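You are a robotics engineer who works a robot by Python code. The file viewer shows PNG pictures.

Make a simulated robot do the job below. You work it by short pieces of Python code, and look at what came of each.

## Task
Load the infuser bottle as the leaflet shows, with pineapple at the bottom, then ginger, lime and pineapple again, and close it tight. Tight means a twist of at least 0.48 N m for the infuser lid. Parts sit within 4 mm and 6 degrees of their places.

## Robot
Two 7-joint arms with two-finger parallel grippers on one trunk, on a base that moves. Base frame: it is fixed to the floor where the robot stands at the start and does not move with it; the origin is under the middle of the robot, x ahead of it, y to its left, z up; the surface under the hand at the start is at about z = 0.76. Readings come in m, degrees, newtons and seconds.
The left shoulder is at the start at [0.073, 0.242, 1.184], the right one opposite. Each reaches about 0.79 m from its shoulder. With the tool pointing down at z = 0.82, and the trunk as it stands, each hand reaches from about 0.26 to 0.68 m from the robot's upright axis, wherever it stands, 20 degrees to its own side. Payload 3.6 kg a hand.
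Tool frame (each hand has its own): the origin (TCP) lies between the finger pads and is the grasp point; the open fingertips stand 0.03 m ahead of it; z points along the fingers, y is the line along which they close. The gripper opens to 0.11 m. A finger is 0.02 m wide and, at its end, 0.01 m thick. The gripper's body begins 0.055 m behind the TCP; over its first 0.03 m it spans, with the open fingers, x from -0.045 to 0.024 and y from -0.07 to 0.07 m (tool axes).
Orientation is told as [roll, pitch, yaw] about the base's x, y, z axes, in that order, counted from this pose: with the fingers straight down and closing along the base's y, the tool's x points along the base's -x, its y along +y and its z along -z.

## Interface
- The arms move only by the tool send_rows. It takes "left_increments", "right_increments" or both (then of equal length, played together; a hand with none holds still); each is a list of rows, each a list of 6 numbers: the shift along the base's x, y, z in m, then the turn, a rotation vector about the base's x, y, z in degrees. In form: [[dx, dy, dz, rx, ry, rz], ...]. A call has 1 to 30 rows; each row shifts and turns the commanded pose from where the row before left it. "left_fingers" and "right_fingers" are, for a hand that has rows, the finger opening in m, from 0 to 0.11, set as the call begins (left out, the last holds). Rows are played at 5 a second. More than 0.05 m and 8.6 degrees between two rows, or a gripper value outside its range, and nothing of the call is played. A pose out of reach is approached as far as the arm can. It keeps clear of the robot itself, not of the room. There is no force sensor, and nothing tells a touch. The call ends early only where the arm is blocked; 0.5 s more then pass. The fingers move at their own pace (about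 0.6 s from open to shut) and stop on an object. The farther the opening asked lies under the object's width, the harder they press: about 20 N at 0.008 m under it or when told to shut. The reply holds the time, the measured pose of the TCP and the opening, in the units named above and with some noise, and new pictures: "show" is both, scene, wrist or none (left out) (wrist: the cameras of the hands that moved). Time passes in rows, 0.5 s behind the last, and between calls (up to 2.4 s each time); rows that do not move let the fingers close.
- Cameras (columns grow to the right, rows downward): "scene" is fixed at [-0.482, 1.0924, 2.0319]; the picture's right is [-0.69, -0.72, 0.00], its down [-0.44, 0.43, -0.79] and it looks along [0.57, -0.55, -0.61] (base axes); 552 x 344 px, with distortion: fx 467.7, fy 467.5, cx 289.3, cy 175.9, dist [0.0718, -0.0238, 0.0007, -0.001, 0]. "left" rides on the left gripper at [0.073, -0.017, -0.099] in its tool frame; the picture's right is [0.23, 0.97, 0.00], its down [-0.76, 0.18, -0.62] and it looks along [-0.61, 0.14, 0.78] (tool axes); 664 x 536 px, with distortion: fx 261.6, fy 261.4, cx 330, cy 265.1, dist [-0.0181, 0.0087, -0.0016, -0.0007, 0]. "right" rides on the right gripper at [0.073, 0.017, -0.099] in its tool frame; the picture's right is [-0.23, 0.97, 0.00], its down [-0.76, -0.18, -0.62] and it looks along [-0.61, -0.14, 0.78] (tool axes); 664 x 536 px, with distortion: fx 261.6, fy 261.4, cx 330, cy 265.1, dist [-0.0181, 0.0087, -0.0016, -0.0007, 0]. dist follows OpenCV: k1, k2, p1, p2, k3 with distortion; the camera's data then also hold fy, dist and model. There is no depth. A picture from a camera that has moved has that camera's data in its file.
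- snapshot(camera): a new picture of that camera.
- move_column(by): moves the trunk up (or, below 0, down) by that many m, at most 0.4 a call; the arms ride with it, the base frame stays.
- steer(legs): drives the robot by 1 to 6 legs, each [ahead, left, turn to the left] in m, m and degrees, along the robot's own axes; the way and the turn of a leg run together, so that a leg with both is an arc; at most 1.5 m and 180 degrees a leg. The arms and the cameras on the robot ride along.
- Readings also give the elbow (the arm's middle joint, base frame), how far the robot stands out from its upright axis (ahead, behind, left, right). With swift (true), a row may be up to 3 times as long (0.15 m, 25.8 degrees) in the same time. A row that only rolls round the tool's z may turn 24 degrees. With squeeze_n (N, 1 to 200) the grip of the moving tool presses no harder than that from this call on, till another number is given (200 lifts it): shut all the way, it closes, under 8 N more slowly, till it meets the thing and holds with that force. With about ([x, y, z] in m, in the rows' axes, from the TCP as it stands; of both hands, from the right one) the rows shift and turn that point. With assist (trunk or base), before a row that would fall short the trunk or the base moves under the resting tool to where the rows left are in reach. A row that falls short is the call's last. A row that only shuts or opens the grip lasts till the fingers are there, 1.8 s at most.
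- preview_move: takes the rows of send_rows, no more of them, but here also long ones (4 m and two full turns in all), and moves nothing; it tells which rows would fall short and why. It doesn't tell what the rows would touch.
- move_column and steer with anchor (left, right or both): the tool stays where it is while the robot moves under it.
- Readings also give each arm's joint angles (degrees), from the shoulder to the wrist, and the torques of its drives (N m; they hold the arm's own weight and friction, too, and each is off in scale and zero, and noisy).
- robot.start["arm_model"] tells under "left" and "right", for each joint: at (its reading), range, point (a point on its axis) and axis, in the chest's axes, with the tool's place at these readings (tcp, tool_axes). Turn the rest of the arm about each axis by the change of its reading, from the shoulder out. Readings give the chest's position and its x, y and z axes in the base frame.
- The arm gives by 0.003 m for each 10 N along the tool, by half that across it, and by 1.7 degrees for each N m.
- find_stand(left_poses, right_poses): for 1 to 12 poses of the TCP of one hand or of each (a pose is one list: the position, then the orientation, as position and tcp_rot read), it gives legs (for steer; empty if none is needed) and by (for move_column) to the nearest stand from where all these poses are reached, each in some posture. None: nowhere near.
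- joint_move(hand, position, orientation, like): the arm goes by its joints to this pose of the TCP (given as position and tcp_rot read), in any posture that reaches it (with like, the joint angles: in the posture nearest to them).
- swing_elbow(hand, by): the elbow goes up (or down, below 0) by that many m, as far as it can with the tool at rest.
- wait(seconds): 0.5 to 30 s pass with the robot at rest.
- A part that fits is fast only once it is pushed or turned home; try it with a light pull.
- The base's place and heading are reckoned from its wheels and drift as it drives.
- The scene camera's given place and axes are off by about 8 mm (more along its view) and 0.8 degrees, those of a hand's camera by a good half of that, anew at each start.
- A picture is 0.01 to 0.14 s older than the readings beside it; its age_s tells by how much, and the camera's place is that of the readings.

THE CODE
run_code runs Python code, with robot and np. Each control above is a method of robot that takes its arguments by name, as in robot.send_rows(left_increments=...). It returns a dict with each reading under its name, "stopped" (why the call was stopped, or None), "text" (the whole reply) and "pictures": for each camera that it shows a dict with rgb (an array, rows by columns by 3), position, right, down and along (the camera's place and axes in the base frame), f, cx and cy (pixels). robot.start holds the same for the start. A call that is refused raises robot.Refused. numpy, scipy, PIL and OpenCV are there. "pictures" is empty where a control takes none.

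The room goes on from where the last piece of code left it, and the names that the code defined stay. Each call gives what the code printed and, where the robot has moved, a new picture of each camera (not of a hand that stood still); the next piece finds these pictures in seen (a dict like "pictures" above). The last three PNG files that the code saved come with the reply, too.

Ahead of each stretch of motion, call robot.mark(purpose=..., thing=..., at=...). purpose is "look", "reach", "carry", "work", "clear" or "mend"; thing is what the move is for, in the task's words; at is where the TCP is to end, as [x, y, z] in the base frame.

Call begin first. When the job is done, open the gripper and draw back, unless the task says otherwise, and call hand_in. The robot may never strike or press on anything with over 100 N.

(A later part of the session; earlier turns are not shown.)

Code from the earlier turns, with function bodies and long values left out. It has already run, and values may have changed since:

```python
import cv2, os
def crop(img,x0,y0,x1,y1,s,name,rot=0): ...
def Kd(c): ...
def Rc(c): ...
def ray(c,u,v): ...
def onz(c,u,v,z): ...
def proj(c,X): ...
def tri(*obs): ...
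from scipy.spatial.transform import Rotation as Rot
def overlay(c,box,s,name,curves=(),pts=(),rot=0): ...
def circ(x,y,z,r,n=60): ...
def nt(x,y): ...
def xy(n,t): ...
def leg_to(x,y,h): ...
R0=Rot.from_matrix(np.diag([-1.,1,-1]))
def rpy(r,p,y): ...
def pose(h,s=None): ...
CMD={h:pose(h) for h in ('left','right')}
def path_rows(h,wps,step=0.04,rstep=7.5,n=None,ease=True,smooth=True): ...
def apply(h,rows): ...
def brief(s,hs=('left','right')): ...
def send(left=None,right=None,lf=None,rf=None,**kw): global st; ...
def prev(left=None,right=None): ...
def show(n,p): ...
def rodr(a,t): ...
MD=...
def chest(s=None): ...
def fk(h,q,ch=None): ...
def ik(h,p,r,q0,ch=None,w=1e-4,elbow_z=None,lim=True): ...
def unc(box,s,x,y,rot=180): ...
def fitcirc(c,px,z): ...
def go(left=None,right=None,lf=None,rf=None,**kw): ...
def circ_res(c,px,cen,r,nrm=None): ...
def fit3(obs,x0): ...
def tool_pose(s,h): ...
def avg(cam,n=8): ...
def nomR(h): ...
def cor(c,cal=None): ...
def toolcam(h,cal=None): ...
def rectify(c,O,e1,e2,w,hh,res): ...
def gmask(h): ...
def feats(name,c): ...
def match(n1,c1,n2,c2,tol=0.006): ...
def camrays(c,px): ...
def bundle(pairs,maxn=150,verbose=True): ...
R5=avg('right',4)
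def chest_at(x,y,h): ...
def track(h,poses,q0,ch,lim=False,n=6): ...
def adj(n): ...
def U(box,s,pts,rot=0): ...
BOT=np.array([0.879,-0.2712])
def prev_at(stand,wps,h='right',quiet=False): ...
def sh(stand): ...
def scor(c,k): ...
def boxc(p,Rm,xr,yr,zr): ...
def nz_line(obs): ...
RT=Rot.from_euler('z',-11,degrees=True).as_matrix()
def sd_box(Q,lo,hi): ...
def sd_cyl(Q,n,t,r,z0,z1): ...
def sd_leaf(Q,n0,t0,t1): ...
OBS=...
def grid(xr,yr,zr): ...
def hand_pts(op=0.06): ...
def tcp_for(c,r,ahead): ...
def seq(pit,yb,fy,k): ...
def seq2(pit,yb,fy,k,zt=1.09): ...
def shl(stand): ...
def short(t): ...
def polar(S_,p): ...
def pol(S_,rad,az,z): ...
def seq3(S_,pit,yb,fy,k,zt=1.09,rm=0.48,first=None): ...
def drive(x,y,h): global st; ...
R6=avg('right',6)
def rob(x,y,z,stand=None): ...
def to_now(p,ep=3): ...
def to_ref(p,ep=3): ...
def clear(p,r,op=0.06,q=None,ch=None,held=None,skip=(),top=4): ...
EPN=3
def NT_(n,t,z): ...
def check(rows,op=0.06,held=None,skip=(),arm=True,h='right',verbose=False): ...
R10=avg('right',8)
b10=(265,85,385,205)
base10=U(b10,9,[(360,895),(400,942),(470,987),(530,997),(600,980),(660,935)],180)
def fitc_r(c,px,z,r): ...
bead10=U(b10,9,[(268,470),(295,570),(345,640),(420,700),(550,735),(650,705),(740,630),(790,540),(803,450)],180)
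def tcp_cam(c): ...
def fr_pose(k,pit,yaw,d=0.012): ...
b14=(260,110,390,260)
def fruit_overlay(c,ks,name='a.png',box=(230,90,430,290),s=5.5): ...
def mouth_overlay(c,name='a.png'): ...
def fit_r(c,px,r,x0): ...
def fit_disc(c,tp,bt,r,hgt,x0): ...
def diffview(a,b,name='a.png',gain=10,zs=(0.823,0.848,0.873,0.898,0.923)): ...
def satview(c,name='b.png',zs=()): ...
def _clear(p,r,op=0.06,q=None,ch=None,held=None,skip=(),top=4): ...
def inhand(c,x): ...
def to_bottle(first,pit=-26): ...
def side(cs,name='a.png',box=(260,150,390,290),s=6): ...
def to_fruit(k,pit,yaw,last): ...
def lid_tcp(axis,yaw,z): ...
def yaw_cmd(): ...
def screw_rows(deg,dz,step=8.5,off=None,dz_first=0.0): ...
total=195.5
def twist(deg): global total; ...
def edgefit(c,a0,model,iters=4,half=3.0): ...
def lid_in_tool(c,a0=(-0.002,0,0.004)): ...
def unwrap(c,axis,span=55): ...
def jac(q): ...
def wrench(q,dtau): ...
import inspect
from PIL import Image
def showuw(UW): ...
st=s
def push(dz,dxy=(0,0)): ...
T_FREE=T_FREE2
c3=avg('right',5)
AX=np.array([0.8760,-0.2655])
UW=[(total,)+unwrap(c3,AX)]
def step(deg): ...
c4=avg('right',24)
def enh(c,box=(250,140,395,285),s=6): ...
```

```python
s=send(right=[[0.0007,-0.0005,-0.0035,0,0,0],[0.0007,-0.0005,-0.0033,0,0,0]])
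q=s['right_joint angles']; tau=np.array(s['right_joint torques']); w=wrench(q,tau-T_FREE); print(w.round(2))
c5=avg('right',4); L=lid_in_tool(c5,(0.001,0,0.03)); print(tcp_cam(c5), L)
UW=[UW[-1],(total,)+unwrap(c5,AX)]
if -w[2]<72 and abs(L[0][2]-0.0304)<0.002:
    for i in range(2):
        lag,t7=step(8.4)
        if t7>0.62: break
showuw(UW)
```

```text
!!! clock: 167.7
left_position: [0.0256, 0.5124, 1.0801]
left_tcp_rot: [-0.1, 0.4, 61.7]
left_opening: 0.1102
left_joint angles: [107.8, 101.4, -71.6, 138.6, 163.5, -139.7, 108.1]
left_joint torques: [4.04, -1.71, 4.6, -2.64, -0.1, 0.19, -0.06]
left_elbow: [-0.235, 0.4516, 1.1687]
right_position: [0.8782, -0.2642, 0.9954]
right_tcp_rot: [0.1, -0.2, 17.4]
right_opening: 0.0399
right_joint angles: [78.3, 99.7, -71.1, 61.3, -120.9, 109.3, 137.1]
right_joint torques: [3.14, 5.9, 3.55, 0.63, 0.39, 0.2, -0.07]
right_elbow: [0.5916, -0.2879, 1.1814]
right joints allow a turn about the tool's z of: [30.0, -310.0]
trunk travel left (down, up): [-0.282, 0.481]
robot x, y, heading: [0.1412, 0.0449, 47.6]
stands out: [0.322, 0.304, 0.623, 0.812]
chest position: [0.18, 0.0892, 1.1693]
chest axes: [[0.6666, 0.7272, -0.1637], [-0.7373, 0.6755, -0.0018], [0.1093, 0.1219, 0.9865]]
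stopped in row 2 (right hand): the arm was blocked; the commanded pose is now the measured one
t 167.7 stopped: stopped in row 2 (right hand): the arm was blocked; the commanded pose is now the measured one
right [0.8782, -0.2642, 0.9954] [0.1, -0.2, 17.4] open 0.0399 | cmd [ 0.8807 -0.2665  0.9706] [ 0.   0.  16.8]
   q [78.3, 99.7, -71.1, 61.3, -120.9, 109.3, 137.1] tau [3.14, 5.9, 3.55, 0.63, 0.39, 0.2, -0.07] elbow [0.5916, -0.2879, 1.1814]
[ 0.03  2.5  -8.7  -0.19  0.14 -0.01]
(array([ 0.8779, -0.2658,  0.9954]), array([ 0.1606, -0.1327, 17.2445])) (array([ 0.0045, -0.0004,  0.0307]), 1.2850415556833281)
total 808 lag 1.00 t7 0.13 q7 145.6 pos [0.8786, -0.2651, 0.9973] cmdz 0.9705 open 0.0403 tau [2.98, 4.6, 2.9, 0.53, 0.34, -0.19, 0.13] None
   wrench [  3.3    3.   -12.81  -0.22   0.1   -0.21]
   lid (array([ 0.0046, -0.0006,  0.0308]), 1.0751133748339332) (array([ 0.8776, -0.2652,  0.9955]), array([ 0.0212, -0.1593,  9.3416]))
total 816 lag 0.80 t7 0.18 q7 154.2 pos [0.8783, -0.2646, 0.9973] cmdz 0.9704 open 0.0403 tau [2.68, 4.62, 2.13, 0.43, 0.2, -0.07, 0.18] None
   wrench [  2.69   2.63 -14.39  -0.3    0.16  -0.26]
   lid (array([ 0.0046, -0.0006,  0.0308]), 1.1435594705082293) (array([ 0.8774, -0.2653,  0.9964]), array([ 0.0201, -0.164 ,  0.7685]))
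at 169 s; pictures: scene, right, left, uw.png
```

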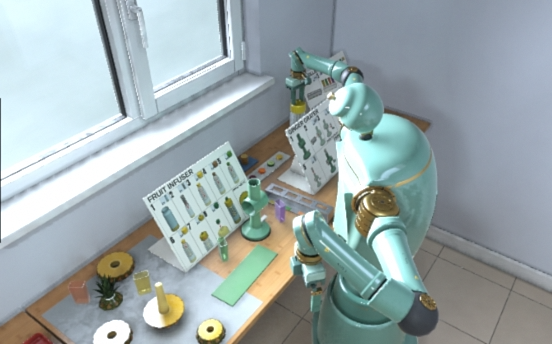

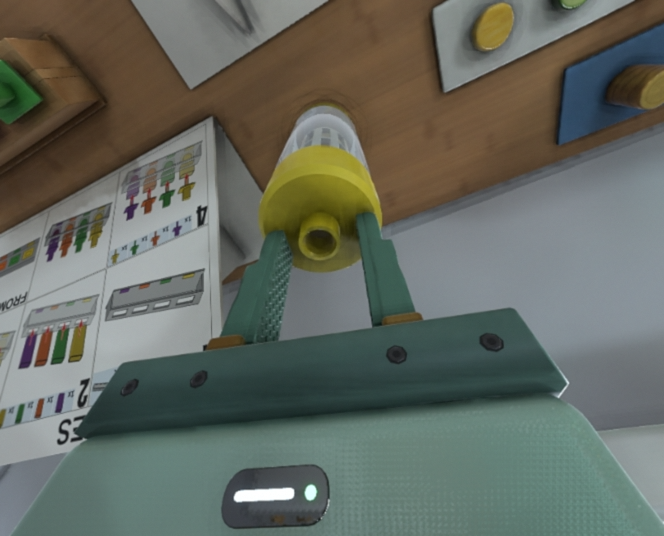

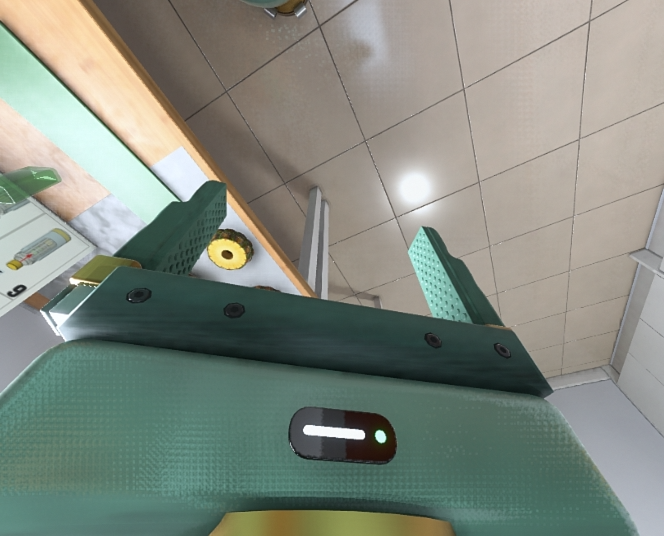

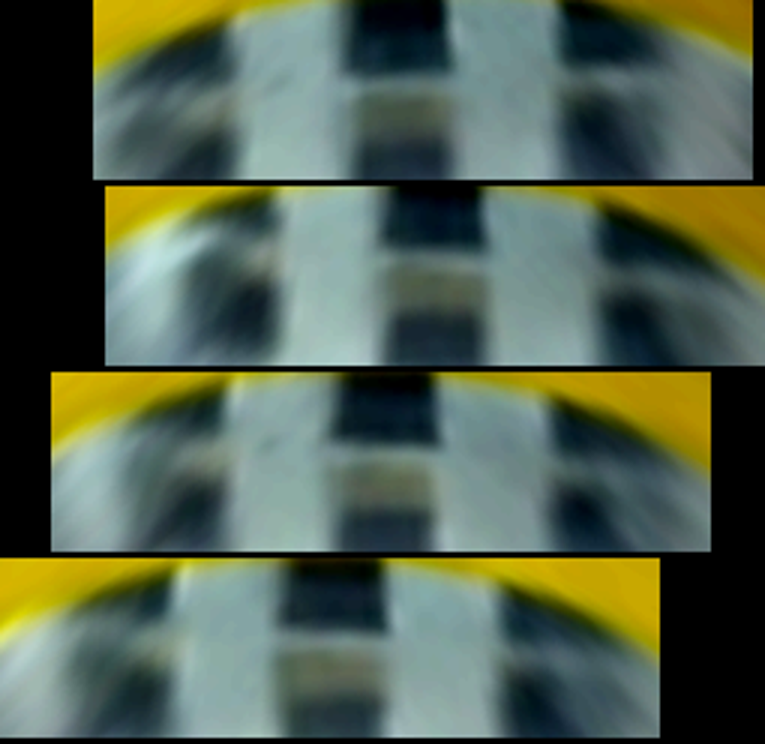

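```python
c6=avg('right',10); print(tcp_cam(c6), lid_in_tool(c6,(0.004,0,0.03)))
CMD['right']=(np.array([0.8778,-0.2654,0.9950]),rpy(0.1,-0.15,0.5))
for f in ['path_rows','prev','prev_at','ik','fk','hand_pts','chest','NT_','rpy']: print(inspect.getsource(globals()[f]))
print(CMD['left'][0],CMD['left'][1].as_euler('xyz',degrees=True))
print(st['text'])
print(robot.start['arm_model']['left']['range'])
for nm in ['R5','R6','R8','R10','R12']:
    c=globals()[nm]; print(nm,c['position'],proj(cor(c),[BOT[0],BOT[1],0.85]))
```

```text
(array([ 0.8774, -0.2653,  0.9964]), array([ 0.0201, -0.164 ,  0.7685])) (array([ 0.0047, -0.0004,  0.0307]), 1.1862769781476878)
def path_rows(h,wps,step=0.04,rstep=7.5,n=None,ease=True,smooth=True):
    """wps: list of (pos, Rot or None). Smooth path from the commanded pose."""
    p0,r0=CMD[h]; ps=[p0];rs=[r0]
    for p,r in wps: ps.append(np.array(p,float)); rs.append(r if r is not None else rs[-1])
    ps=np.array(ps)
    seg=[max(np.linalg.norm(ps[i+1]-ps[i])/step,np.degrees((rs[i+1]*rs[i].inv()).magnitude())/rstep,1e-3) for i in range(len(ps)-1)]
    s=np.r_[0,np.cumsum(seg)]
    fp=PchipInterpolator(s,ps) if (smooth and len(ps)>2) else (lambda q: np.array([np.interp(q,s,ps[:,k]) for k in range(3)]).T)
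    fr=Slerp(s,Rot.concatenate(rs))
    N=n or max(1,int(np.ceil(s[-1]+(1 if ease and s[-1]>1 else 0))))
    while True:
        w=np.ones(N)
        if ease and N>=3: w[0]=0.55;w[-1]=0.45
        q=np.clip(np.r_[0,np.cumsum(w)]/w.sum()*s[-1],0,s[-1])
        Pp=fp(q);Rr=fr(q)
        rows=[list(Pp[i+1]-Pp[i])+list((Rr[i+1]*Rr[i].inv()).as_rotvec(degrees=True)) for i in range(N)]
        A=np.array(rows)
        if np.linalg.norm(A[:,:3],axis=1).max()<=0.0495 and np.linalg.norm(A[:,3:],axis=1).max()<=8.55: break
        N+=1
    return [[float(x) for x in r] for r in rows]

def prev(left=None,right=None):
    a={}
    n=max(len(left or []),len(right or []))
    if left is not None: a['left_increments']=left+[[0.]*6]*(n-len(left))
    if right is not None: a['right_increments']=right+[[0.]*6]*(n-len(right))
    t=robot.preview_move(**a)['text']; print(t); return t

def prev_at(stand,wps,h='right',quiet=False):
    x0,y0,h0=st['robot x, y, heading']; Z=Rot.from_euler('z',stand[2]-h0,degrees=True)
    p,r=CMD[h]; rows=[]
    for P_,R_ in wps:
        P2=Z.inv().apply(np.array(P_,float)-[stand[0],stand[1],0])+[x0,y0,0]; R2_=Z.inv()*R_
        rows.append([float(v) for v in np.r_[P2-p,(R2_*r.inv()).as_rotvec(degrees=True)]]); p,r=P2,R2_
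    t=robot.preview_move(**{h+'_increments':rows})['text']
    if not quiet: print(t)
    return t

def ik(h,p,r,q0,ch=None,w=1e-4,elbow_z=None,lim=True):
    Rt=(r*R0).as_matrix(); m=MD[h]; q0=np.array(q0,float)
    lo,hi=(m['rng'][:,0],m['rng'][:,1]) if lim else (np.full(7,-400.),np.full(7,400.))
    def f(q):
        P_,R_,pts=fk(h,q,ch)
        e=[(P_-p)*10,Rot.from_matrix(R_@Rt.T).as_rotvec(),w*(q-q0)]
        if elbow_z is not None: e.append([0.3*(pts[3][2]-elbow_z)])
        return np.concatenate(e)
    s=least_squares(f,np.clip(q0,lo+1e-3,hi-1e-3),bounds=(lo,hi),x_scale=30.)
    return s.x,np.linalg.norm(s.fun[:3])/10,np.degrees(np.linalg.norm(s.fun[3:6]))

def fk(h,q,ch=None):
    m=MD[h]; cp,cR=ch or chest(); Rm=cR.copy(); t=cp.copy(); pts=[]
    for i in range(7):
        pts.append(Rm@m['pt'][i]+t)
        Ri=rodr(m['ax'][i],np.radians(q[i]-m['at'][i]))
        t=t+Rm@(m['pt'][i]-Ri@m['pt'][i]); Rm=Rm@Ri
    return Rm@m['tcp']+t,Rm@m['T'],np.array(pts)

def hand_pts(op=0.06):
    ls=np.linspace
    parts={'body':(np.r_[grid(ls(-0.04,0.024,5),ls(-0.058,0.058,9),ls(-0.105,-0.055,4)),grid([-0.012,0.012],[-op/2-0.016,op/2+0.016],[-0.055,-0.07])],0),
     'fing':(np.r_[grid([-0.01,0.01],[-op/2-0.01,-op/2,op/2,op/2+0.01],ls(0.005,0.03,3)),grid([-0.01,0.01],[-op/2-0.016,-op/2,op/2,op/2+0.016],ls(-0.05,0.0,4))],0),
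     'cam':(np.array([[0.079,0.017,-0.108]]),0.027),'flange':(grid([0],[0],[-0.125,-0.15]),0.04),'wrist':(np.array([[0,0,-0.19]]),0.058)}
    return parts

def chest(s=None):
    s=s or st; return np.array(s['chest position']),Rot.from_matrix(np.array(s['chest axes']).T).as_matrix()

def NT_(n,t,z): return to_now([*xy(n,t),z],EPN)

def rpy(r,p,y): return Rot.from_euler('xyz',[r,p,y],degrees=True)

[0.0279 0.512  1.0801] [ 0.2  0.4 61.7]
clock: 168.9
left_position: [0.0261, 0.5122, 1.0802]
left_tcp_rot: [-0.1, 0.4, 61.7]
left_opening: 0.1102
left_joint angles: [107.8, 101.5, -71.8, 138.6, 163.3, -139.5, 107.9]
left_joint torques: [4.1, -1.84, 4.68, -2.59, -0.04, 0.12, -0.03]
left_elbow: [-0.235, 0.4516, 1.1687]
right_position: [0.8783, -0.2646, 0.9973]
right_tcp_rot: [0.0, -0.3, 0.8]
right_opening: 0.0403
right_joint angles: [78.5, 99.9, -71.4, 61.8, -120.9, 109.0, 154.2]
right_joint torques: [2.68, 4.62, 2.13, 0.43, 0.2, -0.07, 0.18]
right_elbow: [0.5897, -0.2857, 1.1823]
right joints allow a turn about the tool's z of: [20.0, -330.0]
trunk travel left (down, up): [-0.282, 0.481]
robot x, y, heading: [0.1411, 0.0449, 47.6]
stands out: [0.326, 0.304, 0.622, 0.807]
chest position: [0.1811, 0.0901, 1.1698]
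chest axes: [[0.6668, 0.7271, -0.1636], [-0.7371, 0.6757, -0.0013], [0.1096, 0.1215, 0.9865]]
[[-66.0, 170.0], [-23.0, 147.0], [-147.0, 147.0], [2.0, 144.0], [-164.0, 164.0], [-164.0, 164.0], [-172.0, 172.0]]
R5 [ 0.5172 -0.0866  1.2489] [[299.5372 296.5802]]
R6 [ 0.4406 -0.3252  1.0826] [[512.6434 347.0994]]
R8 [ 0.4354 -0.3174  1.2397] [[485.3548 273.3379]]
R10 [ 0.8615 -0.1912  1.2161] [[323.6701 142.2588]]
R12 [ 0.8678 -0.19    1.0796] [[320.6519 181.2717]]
at 169 s; pictures: none, as the robot has not moved
```

```python
ims=[]
for c in (R5,R10,R6):
    p=proj(cor(c),[[BOT[0],BOT[1],0.76],[BOT[0],BOT[1],0.94]]); m=p.mean(0).astype(int); b=(max(m[0]-60,0),max(m[1]-60,0),m[0]+60,m[1]+60)
    ims.append(np.array(Image.fromarray(c['rgb']).crop(b).resize((600,600),Image.LANCZOS).rotate(180)))
Image.fromarray(np.hstack(ims)).save('a.png')
print(BOT,b14,b10,base10,bead10)
X0_,Y0_,H0_=st['robot x, y, heading']
def RF(a,l,z):
    h=np.radians(H0_); return np.array([X0_+a*np.cos(h)-l*np.sin(h),Y0_+a*np.sin(h)+l*np.cos(h),z])
def one(h,wps):
    p,r=CMD[h]; rows=[]
    for P2,R2_ in wps:
        rows.append([float(v) for v in np.r_[P2-p,(R2_*r.inv()).as_rotvec(degrees=True)]]); p,r=P2,R2_
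    return robot.preview_move(**{h+'_increments':rows})['text']
B0=np.array([0.8735,-0.2655,0.967])
for a,l,z in [(0.42,-0.2,1.27),(0.45,-0.15,1.27),(0.45,-0.1,1.27),(0.42,-0.2,1.22),(0.47,-0.2,1.27),(0.45,-0.15,1.32)]:
    M_=RF(a,l,z); print((a,l,z),np.round(nt(*to_ref(M_,EPN)[:2]),3))
    print('  R',one('right',[(B0,rpy(0,0,45)),(B0+[0,0,0.05],rpy(0,0,45)),(NT_(0.78,-0.2,1.12),rpy(0,0,80)),(M_,rpy(0,0,130))])[:200])
    for yw in (-40,-15,10):
      for pt in (-60,-80):
        print('  L',yw,pt,one('left',[(RF(0.38,0.25,1.15),rpy(0,pt/2,(yw+62)/2)),(M_+[0,0,-0.19],rpy(0,pt,yw))])[:100])
```

```text
[ 0.879  -0.2712] (260, 110, 390, 260) (265, 85, 385, 205) [(344.5, 105.05555555555556), (340.05555555555554, 99.83333333333333), (332.27777777777777, 94.83333333333333), (325.6111111111111, 93.72222222222223), (317.8333333333333, 95.61111111111111), (311.1666666666667, 100.61111111111111)] [(354.72222222222223, 152.27777777777777), (351.72222222222223, 141.16666666666666), (346.1666666666667, 133.38888888888889), (337.8333333333333, 126.72222222222223), (323.3888888888889, 122.83333333333333), (312.27777777777777, 126.16666666666667), (302.27777777777777, 134.5), (296.72222222222223, 144.5), (295.27777777777777, 154.5)]
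(0.42, -0.2, 1.27) [0.604 0.101]
  R every row is in reach
  L -40 -60 every row is in reach
  L -40 -80 left hand would fall short: row 2 (row 2: joint 4 at its end (1 is at the shoulder); short by 0.389 
  L -15 -60 every row is in reach
  L -15 -80 left hand would fall short: row 1, 2 (row 1: joint 4 at its end (1 is at the shoulder); short by 0.0
  L 10 -60 every row is in reach
  L 10 -80 left hand would fall short: row 1, 2 (row 1: joint 4 at its end (1 is at the shoulder); short by 0.1
(0.45, -0.15, 1.27) [0.598 0.159]
  R right hand would fall short: row 4 (row 4: joint 2 at its end (1 is at the shoulder); short by 0.02 m and 2.0 degrees; another posture of the arm reaches the last pose; with assist the robot looks for
  L -40 -60 every row is in reach
  L -40 -80 every row is in reach
  L -15 -60 every row is in reach
  L -15 -80 left hand would fall short: row 1, 2 (row 1: joint 4 at its end (1 is at the shoulder); short by 0.0
  L 10 -60 every row is in reach
  L 10 -80 left hand would fall short: row 1, 2 (row 1: joint 4 at its end (1 is at the shoulder); short by 0.1
(0.45, -0.1, 1.27) [0.569 0.199]
  R every row is in reach
  L -40 -60 every row is in reach
  L -40 -80 every row is in reach
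  L -15 -60 every row is in reach
  L -15 -80 left hand would fall short: row 1, 2 (row 1: joint 4 at its end (1 is at the shoulder); short by 0.0
  L 10 -60 every row is in reach
  L 10 -80 left hand would fall short: row 1, 2 (row 1: joint 4 at its end (1 is at the shoulder); short by 0.1
(0.42, -0.2, 1.22) [0.604 0.101]
  R every row is in reach
  L -40 -60 every row is in reach
  L -40 -80 left hand would fall short: row 2 (row 2: joint 4 at its end (1 is at the shoulder); short by 0.419 
  L -15 -60 every row is in reach
  L -15 -80 left hand would fall short: row 1, 2 (row 1: joint 4 at its end (1 is at the shoulder); short by 0.0
  L 10 -60 left hand would fall short: row 2 (row 2: joint 4 at its end (1 is at the shoulder); short by 0.416 
  L 10 -80 left hand would fall short: row 1, 2 (row 1: joint 4 at its end (1 is at the shoulder); short by 0.1
(0.47, -0.2, 1.27) [0.644 0.13 ]
  R every row is in reach
  L -40 -60 every row is in reach
  L -40 -80 every row is in reach
  L -15 -60 every row is in reach
  L -15 -80 left hand would fall short: row 1, 2 (row 1: joint 4 at its end (1 is at the shoulder); short by 0.0
  L 10 -60 every row is in reach
  L 10 -80 left hand would fall short: row 1, 2 (row 1: joint 4 at its end (1 is at the shoulder); short by 0.1
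(0.45, -0.15, 1.32) [0.598 0.159]
  R right hand would fall short: row 4 (row 4: joint 2 at its end (1 is at the shoulder); short by 0.045 m and 5.0 degrees; another posture of the arm reaches the last pose; with assist the robot looks fo
  L -40 -60 every row is in reach
  L -40 -80 every row is in reach
  L -15 -60 every row is in reach
  L -15 -80 left hand would fall short: row 1, 2 (row 1: joint 4 at its end (1 is at the shoulder); short by 0.0
  L 10 -60 every row is in reach
  L 10 -80 left hand would fall short: row 1, 2 (row 1: joint 4 at its end (1 is at the shoulder); short by 0.1
at 169 s; pictures: scene, a.png
```

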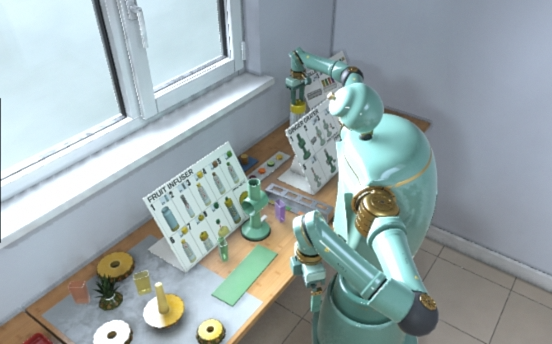

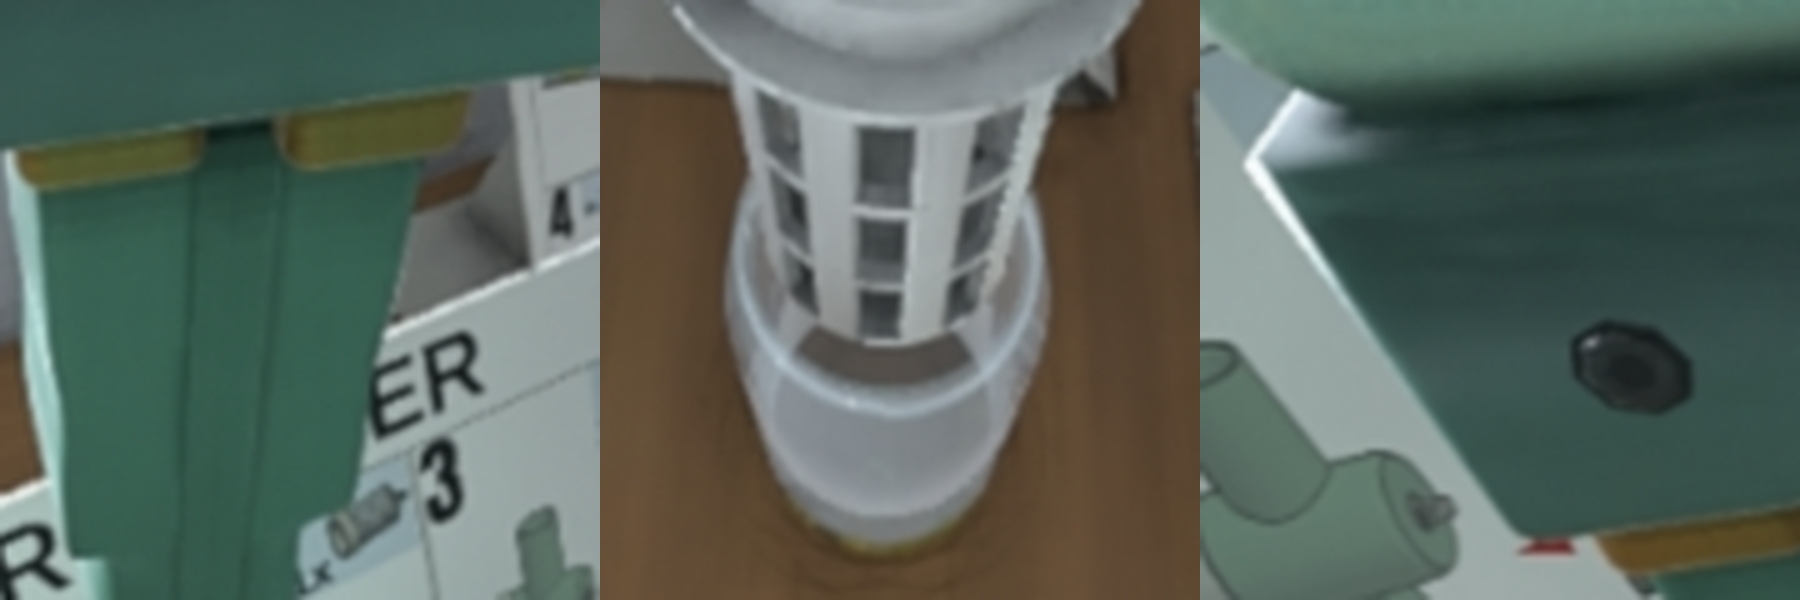

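```python
print(robot.start['arm_model']['left']['at'])
def track(h,rows,q=None,start=None):
    p,r=start or CMD[h]; q=np.array(st[h+'_joint angles'],float) if q is None else q; out=[]
    for w in rows:
        p=p+np.array(w[:3]); r=Rot.from_rotvec(w[3:],degrees=True)*r
        q,e,er=ik(h,p,r,q); out.append((p,r,q,e))
    return out
def margin(h,tr):
    rg=MD[h]['rng']; Q=np.array([t[2] for t in tr]); return np.minimum(Q-rg[:,0],rg[:,1]-Q)[-1].round(0), max(t[3] for t in tr)
for (n_,t_,z_) in [(0.64,0.0,1.2),(0.62,0.04,1.22),(0.63,0.06,1.24),(0.644,0.13,1.27)]:
    M_=NT_(n_,t_,z_); print('==',n_,t_,z_,M_.round(3))
    print('  R',one('right',[(B0,rpy(0,0,45)),(B0+[0,0,0.05],rpy(0,0,45)),(NT_(0.78,-0.2,1.12),rpy(0,0,80)),(M_,rpy(0,0,120)),(M_,rpy(0,0,70))])[:150])
    for yw in (-25,-10,5):
      for pt in (-45,-60):
        r_=rpy(0,pt,yw); G_=M_+[0,0,-0.191]; d_=np.array([np.cos(np.radians(yw)),np.sin(np.radians(yw)),0])
        rows=path_rows('left',[(RF(0.40,0.22,1.12),rpy(0,pt*0.6,yw+30)),(G_-0.09*d_+[0,0,0.02],r_),(G_,r_)],step=0.045,rstep=8)
        tr=track('left',rows); tx=robot.preview_move(left_increments=rows)['text']
        print('  L',yw,pt,len(rows),tr[-1][2].round(0),round(max(t[3] for t in tr),3),tx[:130])
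```

```text
[112.66, 62.66, -81.08, 135.48, 153.69, -124.51, 118.75]
== 0.64 0.0 1.2 [0.628 0.129 1.2  ]
  R every row is in reach
  L -25 -45 23 [ 83. -20. -80.  80.  73. -72.  47.] 0.0 every row is in reach
  L -25 -60 23 [ 81. -13. -86.  88.  52. -53.  53.] 0.0 every row is in reach
  L -10 -45 22 [ 87. -22. -84.  81.  66. -79.  71.] 0.0 every row is in reach
  L -10 -60 22 [ 92. -18. -96.  89.  45. -64.  89.] 0.002 left hand would fall short: row 12, 13, 14 (row 12: joint 4 at its end (1 is at the shoulder); short by 0.044 m and 3.0 degrees; a
  L 5 -45 22 [ 92. -23. -90.  83.  64. -80.  92.] 0.006 left hand would fall short: row 14, 15, 16, 17 (row 14: the arm would meet the robot's body; short by 0.03 m and 2.0 degrees; no c
  L 5 -60 22 [ 81. -23. -90.  87.  41. -86.  97.] 0.003 left hand would fall short: row 6, 7, 10, 11, 12, 13, 14, 15, 16 (row 6: joint 4 at its end (1 is at the shoulder); short by 0.01 
== 0.62 0.04 1.22 [0.6   0.164 1.22 ]
  R every row is in reach
  L -25 -45 21 [ 84. -12. -77.  90.  76. -76.  49.] 0.0 every row is in reach
  L -25 -60 22 [ 82.  -6. -83.  98.  56. -57.  53.] 0.0 every row is in reach
  L -10 -45 20 [ 87. -15. -81.  92.  70. -84.  73.] 0.0 every row is in reach
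  L -10 -60 21 [ 97. -10. -96. 100.  48. -65.  91.] 0.003 left hand would fall short: row 11, 12, 13, 14 (row 11: joint 4 at its end (1 is at the shoulder); short by 0.011 m and 1.0 degree
  L 5 -45 20 [ 93. -19. -86.  90.  70. -93.  96.] 0.0 left hand would fall short: row 13, 14, 15, 16 (row 13: the arm would meet the robot's body; short by 0.021 m and 1.0 degrees; ano
  L 5 -60 21 [ 115.  -20. -108.   98.   56.  -73.  124.] 0.004 left hand would fall short: row 7, 9, 10, 11, 12, 13, 14, 15, 16 (row 7: joint 4 at its end (1 is at the shoulder); short by 0.028
== 0.63 0.06 1.24 [0.606 0.186 1.24 ]
  R every row is in reach
  L -25 -45 21 [ 87. -10. -75.  89.  81. -77.  46.] 0.0 every row is in reach
  L -25 -60 21 [ 85.  -4. -81.  97.  61. -56.  49.] 0.0 every row is in reach
  L -10 -45 20 [ 89. -13. -78.  91.  73. -85.  70.] 0.0 every row is in reach
  L -10 -60 21 [ 91.  -7. -87. 100.  51. -69.  80.] 0.001 left hand would fall short: row 12 (row 12: joint 4 at its end (1 is at the shoulder); short by 0.021 m and 2.0 degrees; another p
  L 5 -45 20 [ 93. -17. -82.  90.  72. -94.  92.] 0.0 every row is in reach
  L 5 -60 20 [ 111.  -15. -102.   98.   56.  -75.  115.] 0.002 left hand would fall short: row 6, 9, 10, 11, 12, 13, 14, 15 (row 6: joint 4 at its end (1 is at the shoulder); short by 0.021 m a
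== 0.644 0.13 1.27 [0.606 0.257 1.27 ]
  R every row is in reach
  L -25 -45 19 [ 90.  -3. -71.  88.  90. -77.  37.] 0.0 every row is in reach
  L -25 -60 20 [ 88.   4. -77.  96.  74. -54.  37.] 0.0 every row is in reach
  L -10 -45 18 [ 90.  -5. -72.  92.  79. -86.  60.] 0.0 every row is in reach
  L -10 -60 19 [ 88.   2. -78. 101.  59. -68.  66.] 0.0 every row is in reach
  L 5 -45 18 [ 92.  -8. -75.  92.  75. -95.  83.] 0.0 every row is in reach
  L 5 -60 18 [ 99.  -3. -89. 101.  56. -78.  96.] 0.001 left hand would fall short: row 6, 9, 10, 11, 12 (row 6: joint 4 at its end (1 is at the shoulder); short by 0.035 m and 8.0 degre
at 169 s; pictures: scene
```

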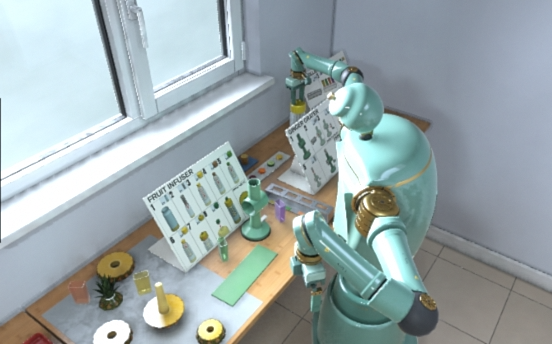

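```python
def lrows(G_,yw,pt,back=0.10,mid=(0.40,0.25,1.12),f=0.4,ym=30):
    r_=rpy(0,pt,yw); d_=np.array([np.cos(np.radians(yw)),np.sin(np.radians(yw)),0])
    return path_rows('left',[(RF(*mid),rpy(0,pt*f,yw+ym)),(G_-back*d_,r_),(G_,r_)],step=0.045,rstep=8)
for (n_,t_,z_) in [(0.63,0.06,1.26),(0.63,0.13,1.27)]:
    M_=NT_(n_,t_,z_); print('==',n_,t_,z_,M_.round(3))
    for yw in (-40,-30,-20):
      for pt in (-72,-80):
        G_=M_+[0,0,-0.188]
        rows=lrows(G_,yw,pt)
        tr=track('left',rows); tx=robot.preview_move(left_increments=rows)['text']
        el=fk('left',tr[-1][2])[2][3]
        print('  L',yw,pt,len(rows),tr[-1][2].round(0),round(max(t[3] for t in tr),3),np.round(nt(*to_ref(el,EPN)[:2]),2),el[2].round(2),tx[:130])
```

```text
== 0.63 0.06 1.26 [0.606 0.186 1.26 ]
  L -40 -72 24 [ 79.  -0. -75.  93.  78. -39.  11.] 0.0 [0.33 0.41] 1.07 every row is in reach
  L -40 -80 24 [ 77.   1. -77.  94.  74. -26.   7.] 0.0 [0.32 0.41] 1.05 every row is in reach
  L -30 -72 23 [ 77.  -1. -75.  99.  56. -45.  37.] 0.0 [0.32 0.4 ] 1.05 every row is in reach
  L -30 -80 23 [ 73.   0. -76.  99.  45. -35.  38.] 0.0 [0.31 0.4 ] 1.03 every row is in reach
  L -20 -72 22 [ 78.  -3. -78. 102.  41. -55.  60.] 0.0 [0.33 0.39] 1.06 every row is in reach
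  L -20 -80 22 [ 78.  -1. -83. 103.  25. -46.  69.] 0.002 [0.32 0.4 ] 1.05 left hand would fall short: row 14, 15, 16 (row 14: joint 4 at its end (1 is at the shoulder); short by 0.035 m and 4.0 degrees; a
== 0.63 0.13 1.27 [0.592 0.254 1.27 ]
  L -40 -72 22 [ 81.   9. -73.  95.  94. -38.  -2.] 0.0 [0.3  0.45] 1.08 every row is in reach
  L -40 -80 22 [ 79.  10. -76.  95.  97. -26. -12.] 0.0 [0.29 0.46] 1.07 every row is in reach
  L -30 -72 21 [ 79.   8. -72. 101.  68. -42.  25.] 0.0 [0.3  0.45] 1.06 every row is in reach
  L -30 -80 21 [ 76.  10. -74. 102.  59. -31.  25.] 0.0 [0.29 0.45] 1.05 every row is in reach
  L -20 -72 20 [ 77.   7. -73. 106.  50. -51.  48.] 0.0 [0.3  0.44] 1.06 every row is in reach
  L -20 -80 20 [ 74.   8. -74. 106.  37. -42.  51.] 0.0 [0.29 0.44] 1.04 every row is in reach
at 169 s; pictures: scene
```

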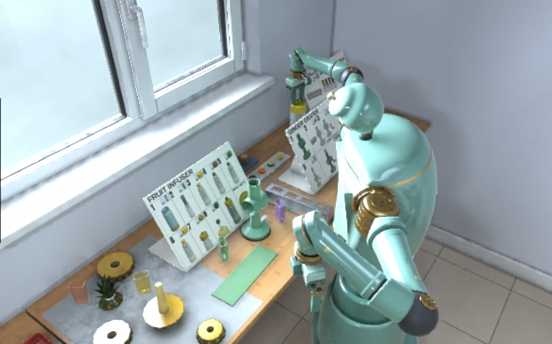

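```python
def clearance(h,tr,op,held=None,skip=(),top=4):
    best={}
    for i,(p,r,q,e) in enumerate(tr):
        Rm=(r*R0).as_matrix(); hp=hand_pts(op)
        if h=='left': hp['cam']=(np.array([[0.079,-0.017,-0.108]]),0.027)
        parts={k:(p+X@Rm.T,rad) for k,(X,rad) in hp.items()}
        if held is not None: parts['held']=(p+np.array(held[0])@Rm.T,held[1])
        pts=fk(h,q)[2]; a=np.linspace(0,1,10)[:,None]
        parts['fore']=(pts[4]+(pts[5]-pts[4])*a,0.037);parts['elb']=(pts[3]+(pts[4]-pts[3])*a,0.048);parts['upper']=(pts[1]+(pts[3]-pts[1])*a,0.052)
        for k,(X,rad) in parts.items():
            Q=np.array([to_ref(x,EPN) for x in X])@RT.T
            for o,f in OBS.items():
                if o in skip or (k,o) in skip: continue
                d=round(float(f(Q).min()-rad),3)
                if d<best.get((k,o),(9,))[0]: best[k,o]=(d,i)
    return sorted((v[0],k,v[1]) for k,v in best.items())[:top]
ang=np.radians(np.arange(0,360,30))
HBOT=(np.array([[0.037*np.cos(a),0.037*np.sin(a),z] for a in ang for z in np.linspace(0.0,0.207,8)]),0)
SAVE=dict(CMD)
for (n_,t_,z_) in [(0.63,0.0,1.28),(0.63,0.03,1.29),(0.64,0.06,1.30),(0.66,0.10,1.30)]:
    M_=NT_(n_,t_,z_); print('==',n_,t_,z_,M_.round(3))
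    print('  R',one('right',[(B0,rpy(0,0,45)),(B0+[0,0,0.05],rpy(0,0,45)),(NT_(0.78,-0.25,1.16),rpy(0,0,75)),(M_,rpy(0,0,120)),(M_,rpy(0,0,70))])[:150])
    for yw in (-35,-25):
        pt=-72; G_=M_+[0,0,-0.188]
        rows=lrows(G_,yw,pt,mid=(0.40,0.25,1.16))
        tr=track('left',rows); tx=robot.preview_move(left_increments=rows)['text']
        print('  L',yw,pt,len(rows),tr[-1][2].round(0),tx[:60],clearance('left',tr[8:],0.11,top=3))
```

```text
== 0.63 0.0 1.28 [0.618 0.127 1.28 ]
  R every row is in reach
  L -35 -72 25 [ 75. -11. -72.  93.  60. -49.  31.] every row is in reach [(0.063, ('cam', 'grater'), 14), (0.077, ('fing', 'grater'), 11), (0.089, ('body', 'grater'), 13)]
  L -25 -72 24 [ 77. -12. -76.  96.  45. -56.  54.] every row is in reach [(0.076, ('fing', 'grater'), 10), (0.086, ('cam', 'grater'), 14), (0.09, ('fing', 'grleaf'), 15)]
== 0.63 0.03 1.29 [0.612 0.156 1.29 ]
  R every row is in reach
  L -35 -72 24 [ 76.  -7. -69.  95.  65. -50.  28.] every row is in reach [(0.053, ('cam', 'grater'), 14), (0.085, ('fing', 'grater'), 11), (0.099, ('body', 'grater'), 12)]
  L -25 -72 23 [ 77.  -8. -73.  99.  49. -57.  50.] every row is in reach [(0.071, ('cam', 'grater'), 14), (0.085, ('fing', 'grater'), 10), (0.099, ('body', 'grater'), 11)]
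== 0.64 0.06 1.3 [0.616 0.188 1.3  ]
  R every row is in reach
  L -35 -72 23 [ 78.  -4. -67.  94.  72. -50.  22.] every row is in reach [(0.049, ('cam', 'grater'), 14), (0.095, ('fing', 'grater'), 10), (0.108, ('fing', 'infleaf'), 14)]
  L -25 -72 22 [ 78.  -5. -70.  98.  55. -55.  44.] every row is in reach [(0.059, ('cam', 'grater'), 13), (0.095, ('fing', 'grater'), 9), (0.109, ('body', 'grater'), 11)]
== 0.66 0.1 1.3 [0.627 0.231 1.3  ]
  R every row is in reach
  L -35 -72 23 [ 77.  -2. -64.  89.  81. -50.  11.] every row is in reach [(0.046, ('cam', 'grater'), 13), (0.094, ('fing', 'infleaf'), 14), (0.098, ('fing', 'grater'), 10)]
  L -25 -72 21 [ 78.  -2. -67.  95.  62. -52.  33.] every row is in reach [(0.046, ('cam', 'grater'), 12), (0.097, ('fing', 'infleaf'), 12), (0.101, ('fing', 'grater'), 8)]
at 169 s; pictures: scene
```

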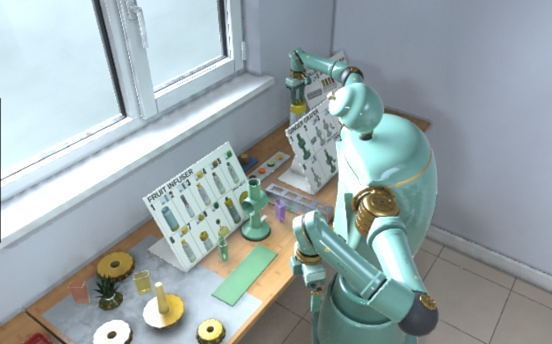

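```python
robot.mark(purpose='reach',thing='infuser lid',at=[0.874,-0.266,0.967])
p,r=CMD['right']; LAX=p+(r*R0).apply([0.0036,-0.0006,0]); print(LAX)
s=send(right=[[0,0,0.009,0,0,0]])
rows=path_rows('right',[([LAX[0],LAX[1],1.004],rpy(0,0,14)),([LAX[0],LAX[1],0.968],rpy(0,0,35))],step=0.012,rstep=7)
print(len(rows)); check(rows,0.095,skip=('bottle',))
s=go(right=rows,rf=0.095)
c7=avg('right',5); print(tcp_cam(c7), lid_in_tool(c7,(0.001,0,0.002)))
```

```text
[ 0.8742 -0.266   0.995 ]
t 169.5 stopped: None
right [0.8782, -0.2648, 1.0005] [0.0, -0.3, 0.4] open 0.0401 | cmd [ 0.8778 -0.2654  1.004 ] [ 0.1 -0.2  0.5]
   q [78.1, 99.9, -70.0, 61.7, -122.1, 110.2, 153.8] tau [4.94, 7.19, 5.67, 0.91, 0.25, -0.18, -0.13] elbow [0.5916, -0.2853, 1.1833]
6
clearances [(0.051, ('fing', 'lolleaf'), 5), (0.053, ('body', 'sill'), 0), (0.055, ('cam', 'grleaf'), 5), (0.066, ('body', 'lolleaf'), 5), (0.074, ('flange', 'sill'), 5), (0.079, ('body', 'wall'), 5)] q end [  77.  101.  -76.   63. -114.  101.  124.]
every row is in reach
t 171.1 stopped: None
right [0.8779, -0.2647, 0.9634] [0.1, -0.2, 35.0] open 0.0953 | cmd [ 0.8742 -0.266   0.968 ] [ 0.  0. 35.]
   q [74.8, 100.1, -75.6, 62.4, -112.4, 100.0, 124.0] tau [4.28, 7.46, 5.34, -0.07, 0.23, -0.22, -0.07] elbow [0.5874, -0.2855, 1.1835]
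(array([ 0.876 , -0.267 ,  0.9634]), array([ 0.1335, -0.0592, 34.9723])) (array([ 0.0022,  0.0027, -0.0013]), 0.8716277332475557)
at 171 s; pictures: scene, right
```

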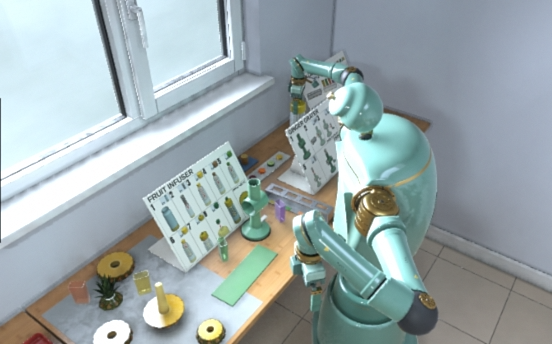

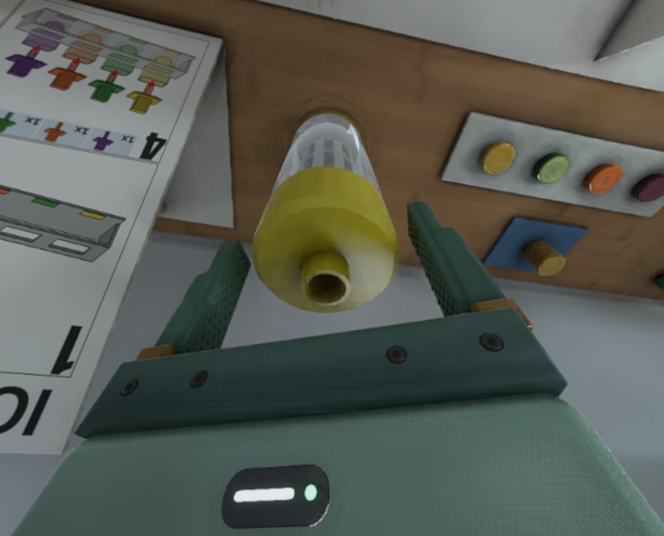

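```python
CMD['right']=(np.array([0.8764,-0.2666,0.9644]),rpy(0,0,35))
d=(CMD['right'][1]*R0).apply([0.0012,0.0027,-0.002])
s=send(right=[[float(d[0]),float(d[1]),float(d[2]),0,0,0]])
PICK=CMD['right'][0].copy(); print(PICK)
s=send(right=[[0.]*6]*4,rf=0.0)
c8=avg('right',5); print(tcp_cam(c8), lid_in_tool(c8,(0.001,0,0.001)))
M_=NT_(0.63,0.02,1.285); G_=M_+[0,0,-0.188]
YW,PT=-30,-72; rL=rpy(0,PT,YW); dL=np.array([np.cos(np.radians(YW)),np.sin(np.radians(YW)),0])
rr=path_rows('right',[(PICK+[0,0,0.035],rpy(0,0,35)),(NT_(0.79,-0.36,1.13),rpy(0,0,52)),(NT_(0.755,-0.19,1.26),rpy(0,0,82)),(M_,rpy(0,0,125))],step=0.035,rstep=7)
ll=path_rows('left',[(RF(0.40,0.25,1.16),rpy(0,PT*0.4,YW+30)),(G_-0.115*dL,rL)],step=0.045,rstep=8)
N=max(len(rr),len(ll)); print(len(rr),len(ll))
rr=path_rows('right',[(PICK+[0,0,0.035],rpy(0,0,35)),(NT_(0.79,-0.36,1.13),rpy(0,0,52)),(NT_(0.755,-0.19,1.26),rpy(0,0,82)),(M_,rpy(0,0,125))],step=0.035,rstep=7,n=N)
ll=path_rows('left',[(RF(0.40,0.25,1.16),rpy(0,PT*0.4,YW+30)),(G_-0.115*dL,rL)],step=0.045,rstep=8,n=N)
tR=track('right',rr); tL=track('left',ll)
print(clearance('right',tR,0.07,held=HBOT,skip=('bottle',('held','table')),top=6),tR[-1][2].round(0))
print(clearance('left',tL,0.11,top=4),tL[-1][2].round(0))
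print([round(float(np.linalg.norm((a[0]-b[0])[:2])),2) for a,b in zip(tR,tL)])
prev(ll,rr)
```

```text
t 171.6 stopped: None
right [0.8748, -0.2644, 0.9672] [0.0, -0.1, 35.0] open 0.0953 | cmd [ 0.8739 -0.2651  0.9664] [ 0.  0. 35.]
   q [74.8, 100.9, -75.4, 63.9, -112.5, 100.1, 124.9] tau [4.7, 7.7, 5.89, -0.35, 0.15, -0.02, -0.12] elbow [0.5857, -0.2888, 1.188]
[ 0.8739 -0.2651  0.9664]
t 172.8 stopped: None
right [0.8753, -0.2642, 0.967] [-0.1, -0.1, 34.7] open 0.0697 | cmd [ 0.8739 -0.2651  0.9664] [ 0.  0. 35.]
   q [74.7, 100.8, -75.3, 63.7, -112.6, 100.2, 124.9] tau [4.13, 6.99, 5.22, -0.19, 0.25, -0.19, -0.05] elbow [0.5872, -0.2929, 1.1863]
(array([ 0.8734, -0.2652,  0.9655]), array([-0.02  , -0.0061, 34.8389])) (array([0.0005, 0.0001, 0.0011]), 0.5589252143751613)
20 23
[(0.054, ('held', 'grleaf'), 16), (0.066, ('cam', 'grleaf'), 0), (0.067, ('fing', 'lolleaf'), 0), (0.07, ('held', 'lolleaf'), 0), (0.071, ('body', 'sill'), 2), (0.073, ('held', 'sill'), 3)] [-11. 135.  54.  96. -93. 133.  96.]
[(0.087, ('fing', 'grater'), 21), (0.094, ('body', 'grater'), 22), (0.094, ('cam', 'grater'), 22), (0.125, ('flange', 'grater'), 22)] [ 71.  10. -68. 122.  59. -61.  45.]
[1.14, 1.13, 1.11, 1.08, 1.05, 1.02, 0.99, 0.96, 0.92, 0.88, 0.85, 0.8, 0.76, 0.71, 0.65, 0.59, 0.52, 0.45, 0.38, 0.31, 0.23, 0.15, 0.12]
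every row is in reach
at 173 s; pictures: scene, right
```

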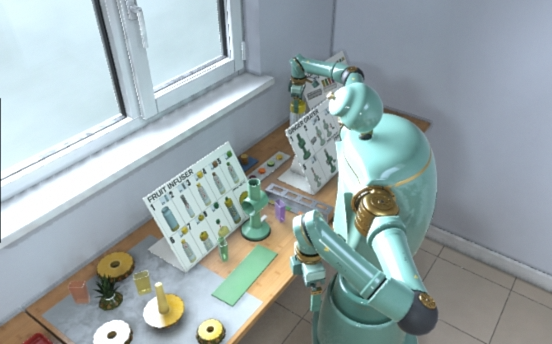

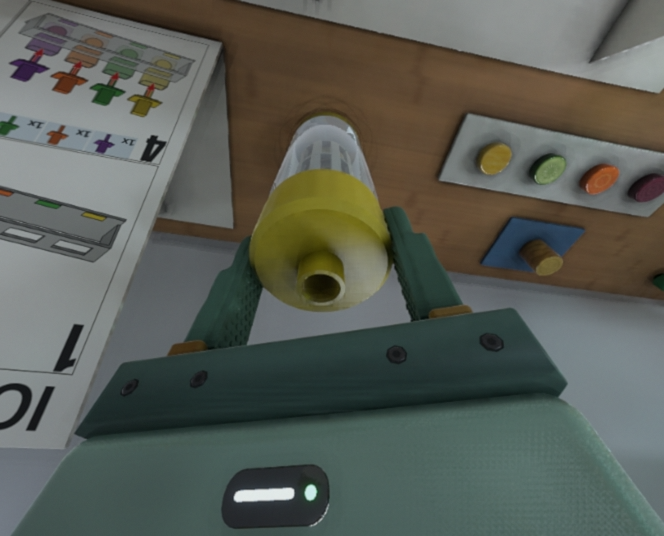

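```python
robot.mark(purpose='carry',thing='infuser bottle',at=[float(v) for v in M_])
s=go(left=ll,right=rr,lf=0.11)
print(s['text'])
cR9=avg('right',5); cL9=avg('left',8); cS9=avg('scene',4)
print(tcp_cam(cR9), lid_in_tool(cR9,(0.001,0,0.001)))
Image.fromarray(cL9['rgb']).resize((1328,1072),Image.LANCZOS).save('l.png')
Image.fromarray(cS9['rgb']).resize((1380,860),Image.LANCZOS).save('s.png')
```

```text
every row is in reach
t 178.6 stopped: None
left [0.5123, 0.2058, 1.0956] [-0.8, -71.8, -29.4] open 0.1102 | cmd [0.5147 0.2041 1.097 ] [  0. -72. -30.]
   q [75.3, 12.5, -73.0, 122.1, 55.6, -54.7, 48.2] tau [14.14, -1.77, 6.31, 1.1, -0.39, 0.56, -0.04] elbow [0.1808, 0.5045, 1.0536]
right [0.6158, 0.1455, 1.2839] [-0.1, 0.1, 124.8] open 0.0697 | cmd [0.6143 0.1466 1.285 ] [  0.   0. 125.]
   q [-10.8, 134.7, 51.7, 97.8, -90.7, 129.0, 97.6] tau [11.52, 5.45, 5.13, -3.78, 0.22, -0.15, -0.12] elbow [0.5878, -0.1315, 1.3909]
clock: 178.6
left_position: [0.5123, 0.2058, 1.0956]
left_tcp_rot: [-0.8, -71.8, -29.4]
left_opening: 0.1102
left_joint angles: [75.3, 12.5, -73.0, 122.1, 55.6, -54.7, 48.2]
left_joint torques: [14.14, -1.77, 6.31, 1.1, -0.39, 0.56, -0.04]
left_elbow: [0.1808, 0.5045, 1.0536]
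right_position: [0.6158, 0.1455, 1.2839]
right_tcp_rot: [-0.1, 0.1, 124.8]
right_opening: 0.0697
right_joint angles: [-10.8, 134.7, 51.7, 97.8, -90.7, 129.0, 97.6]
right_joint torques: [11.52, 5.45, 5.13, -3.78, 0.22, -0.15, -0.12]
right_elbow: [0.5878, -0.1315, 1.3909]
left joints allow a turn about the tool's z of: [360.0, -150.0]
right joints allow a turn about the tool's z of: [70.0, -270.0]
trunk travel left (down, up): [-0.29, 0.473]
robot x, y, heading: [0.1412, 0.0449, 47.6]
stands out: [0.455, 0.304, 0.351, 0.526]
chest position: [0.1817, 0.0858, 1.1777]
chest axes: [[0.6674, 0.728, -0.1568], [-0.7371, 0.6758, 0.0003], [0.1062, 0.1154, 0.9876]]
(array([0.6171, 0.1432, 1.2823]), array([ -0.0358,   0.0965, 124.8219])) (array([0.0009, 0.0002, 0.0006]), 0.9347968821075305)
at 179 s; pictures: scene, right, left, l.png, s.png
```

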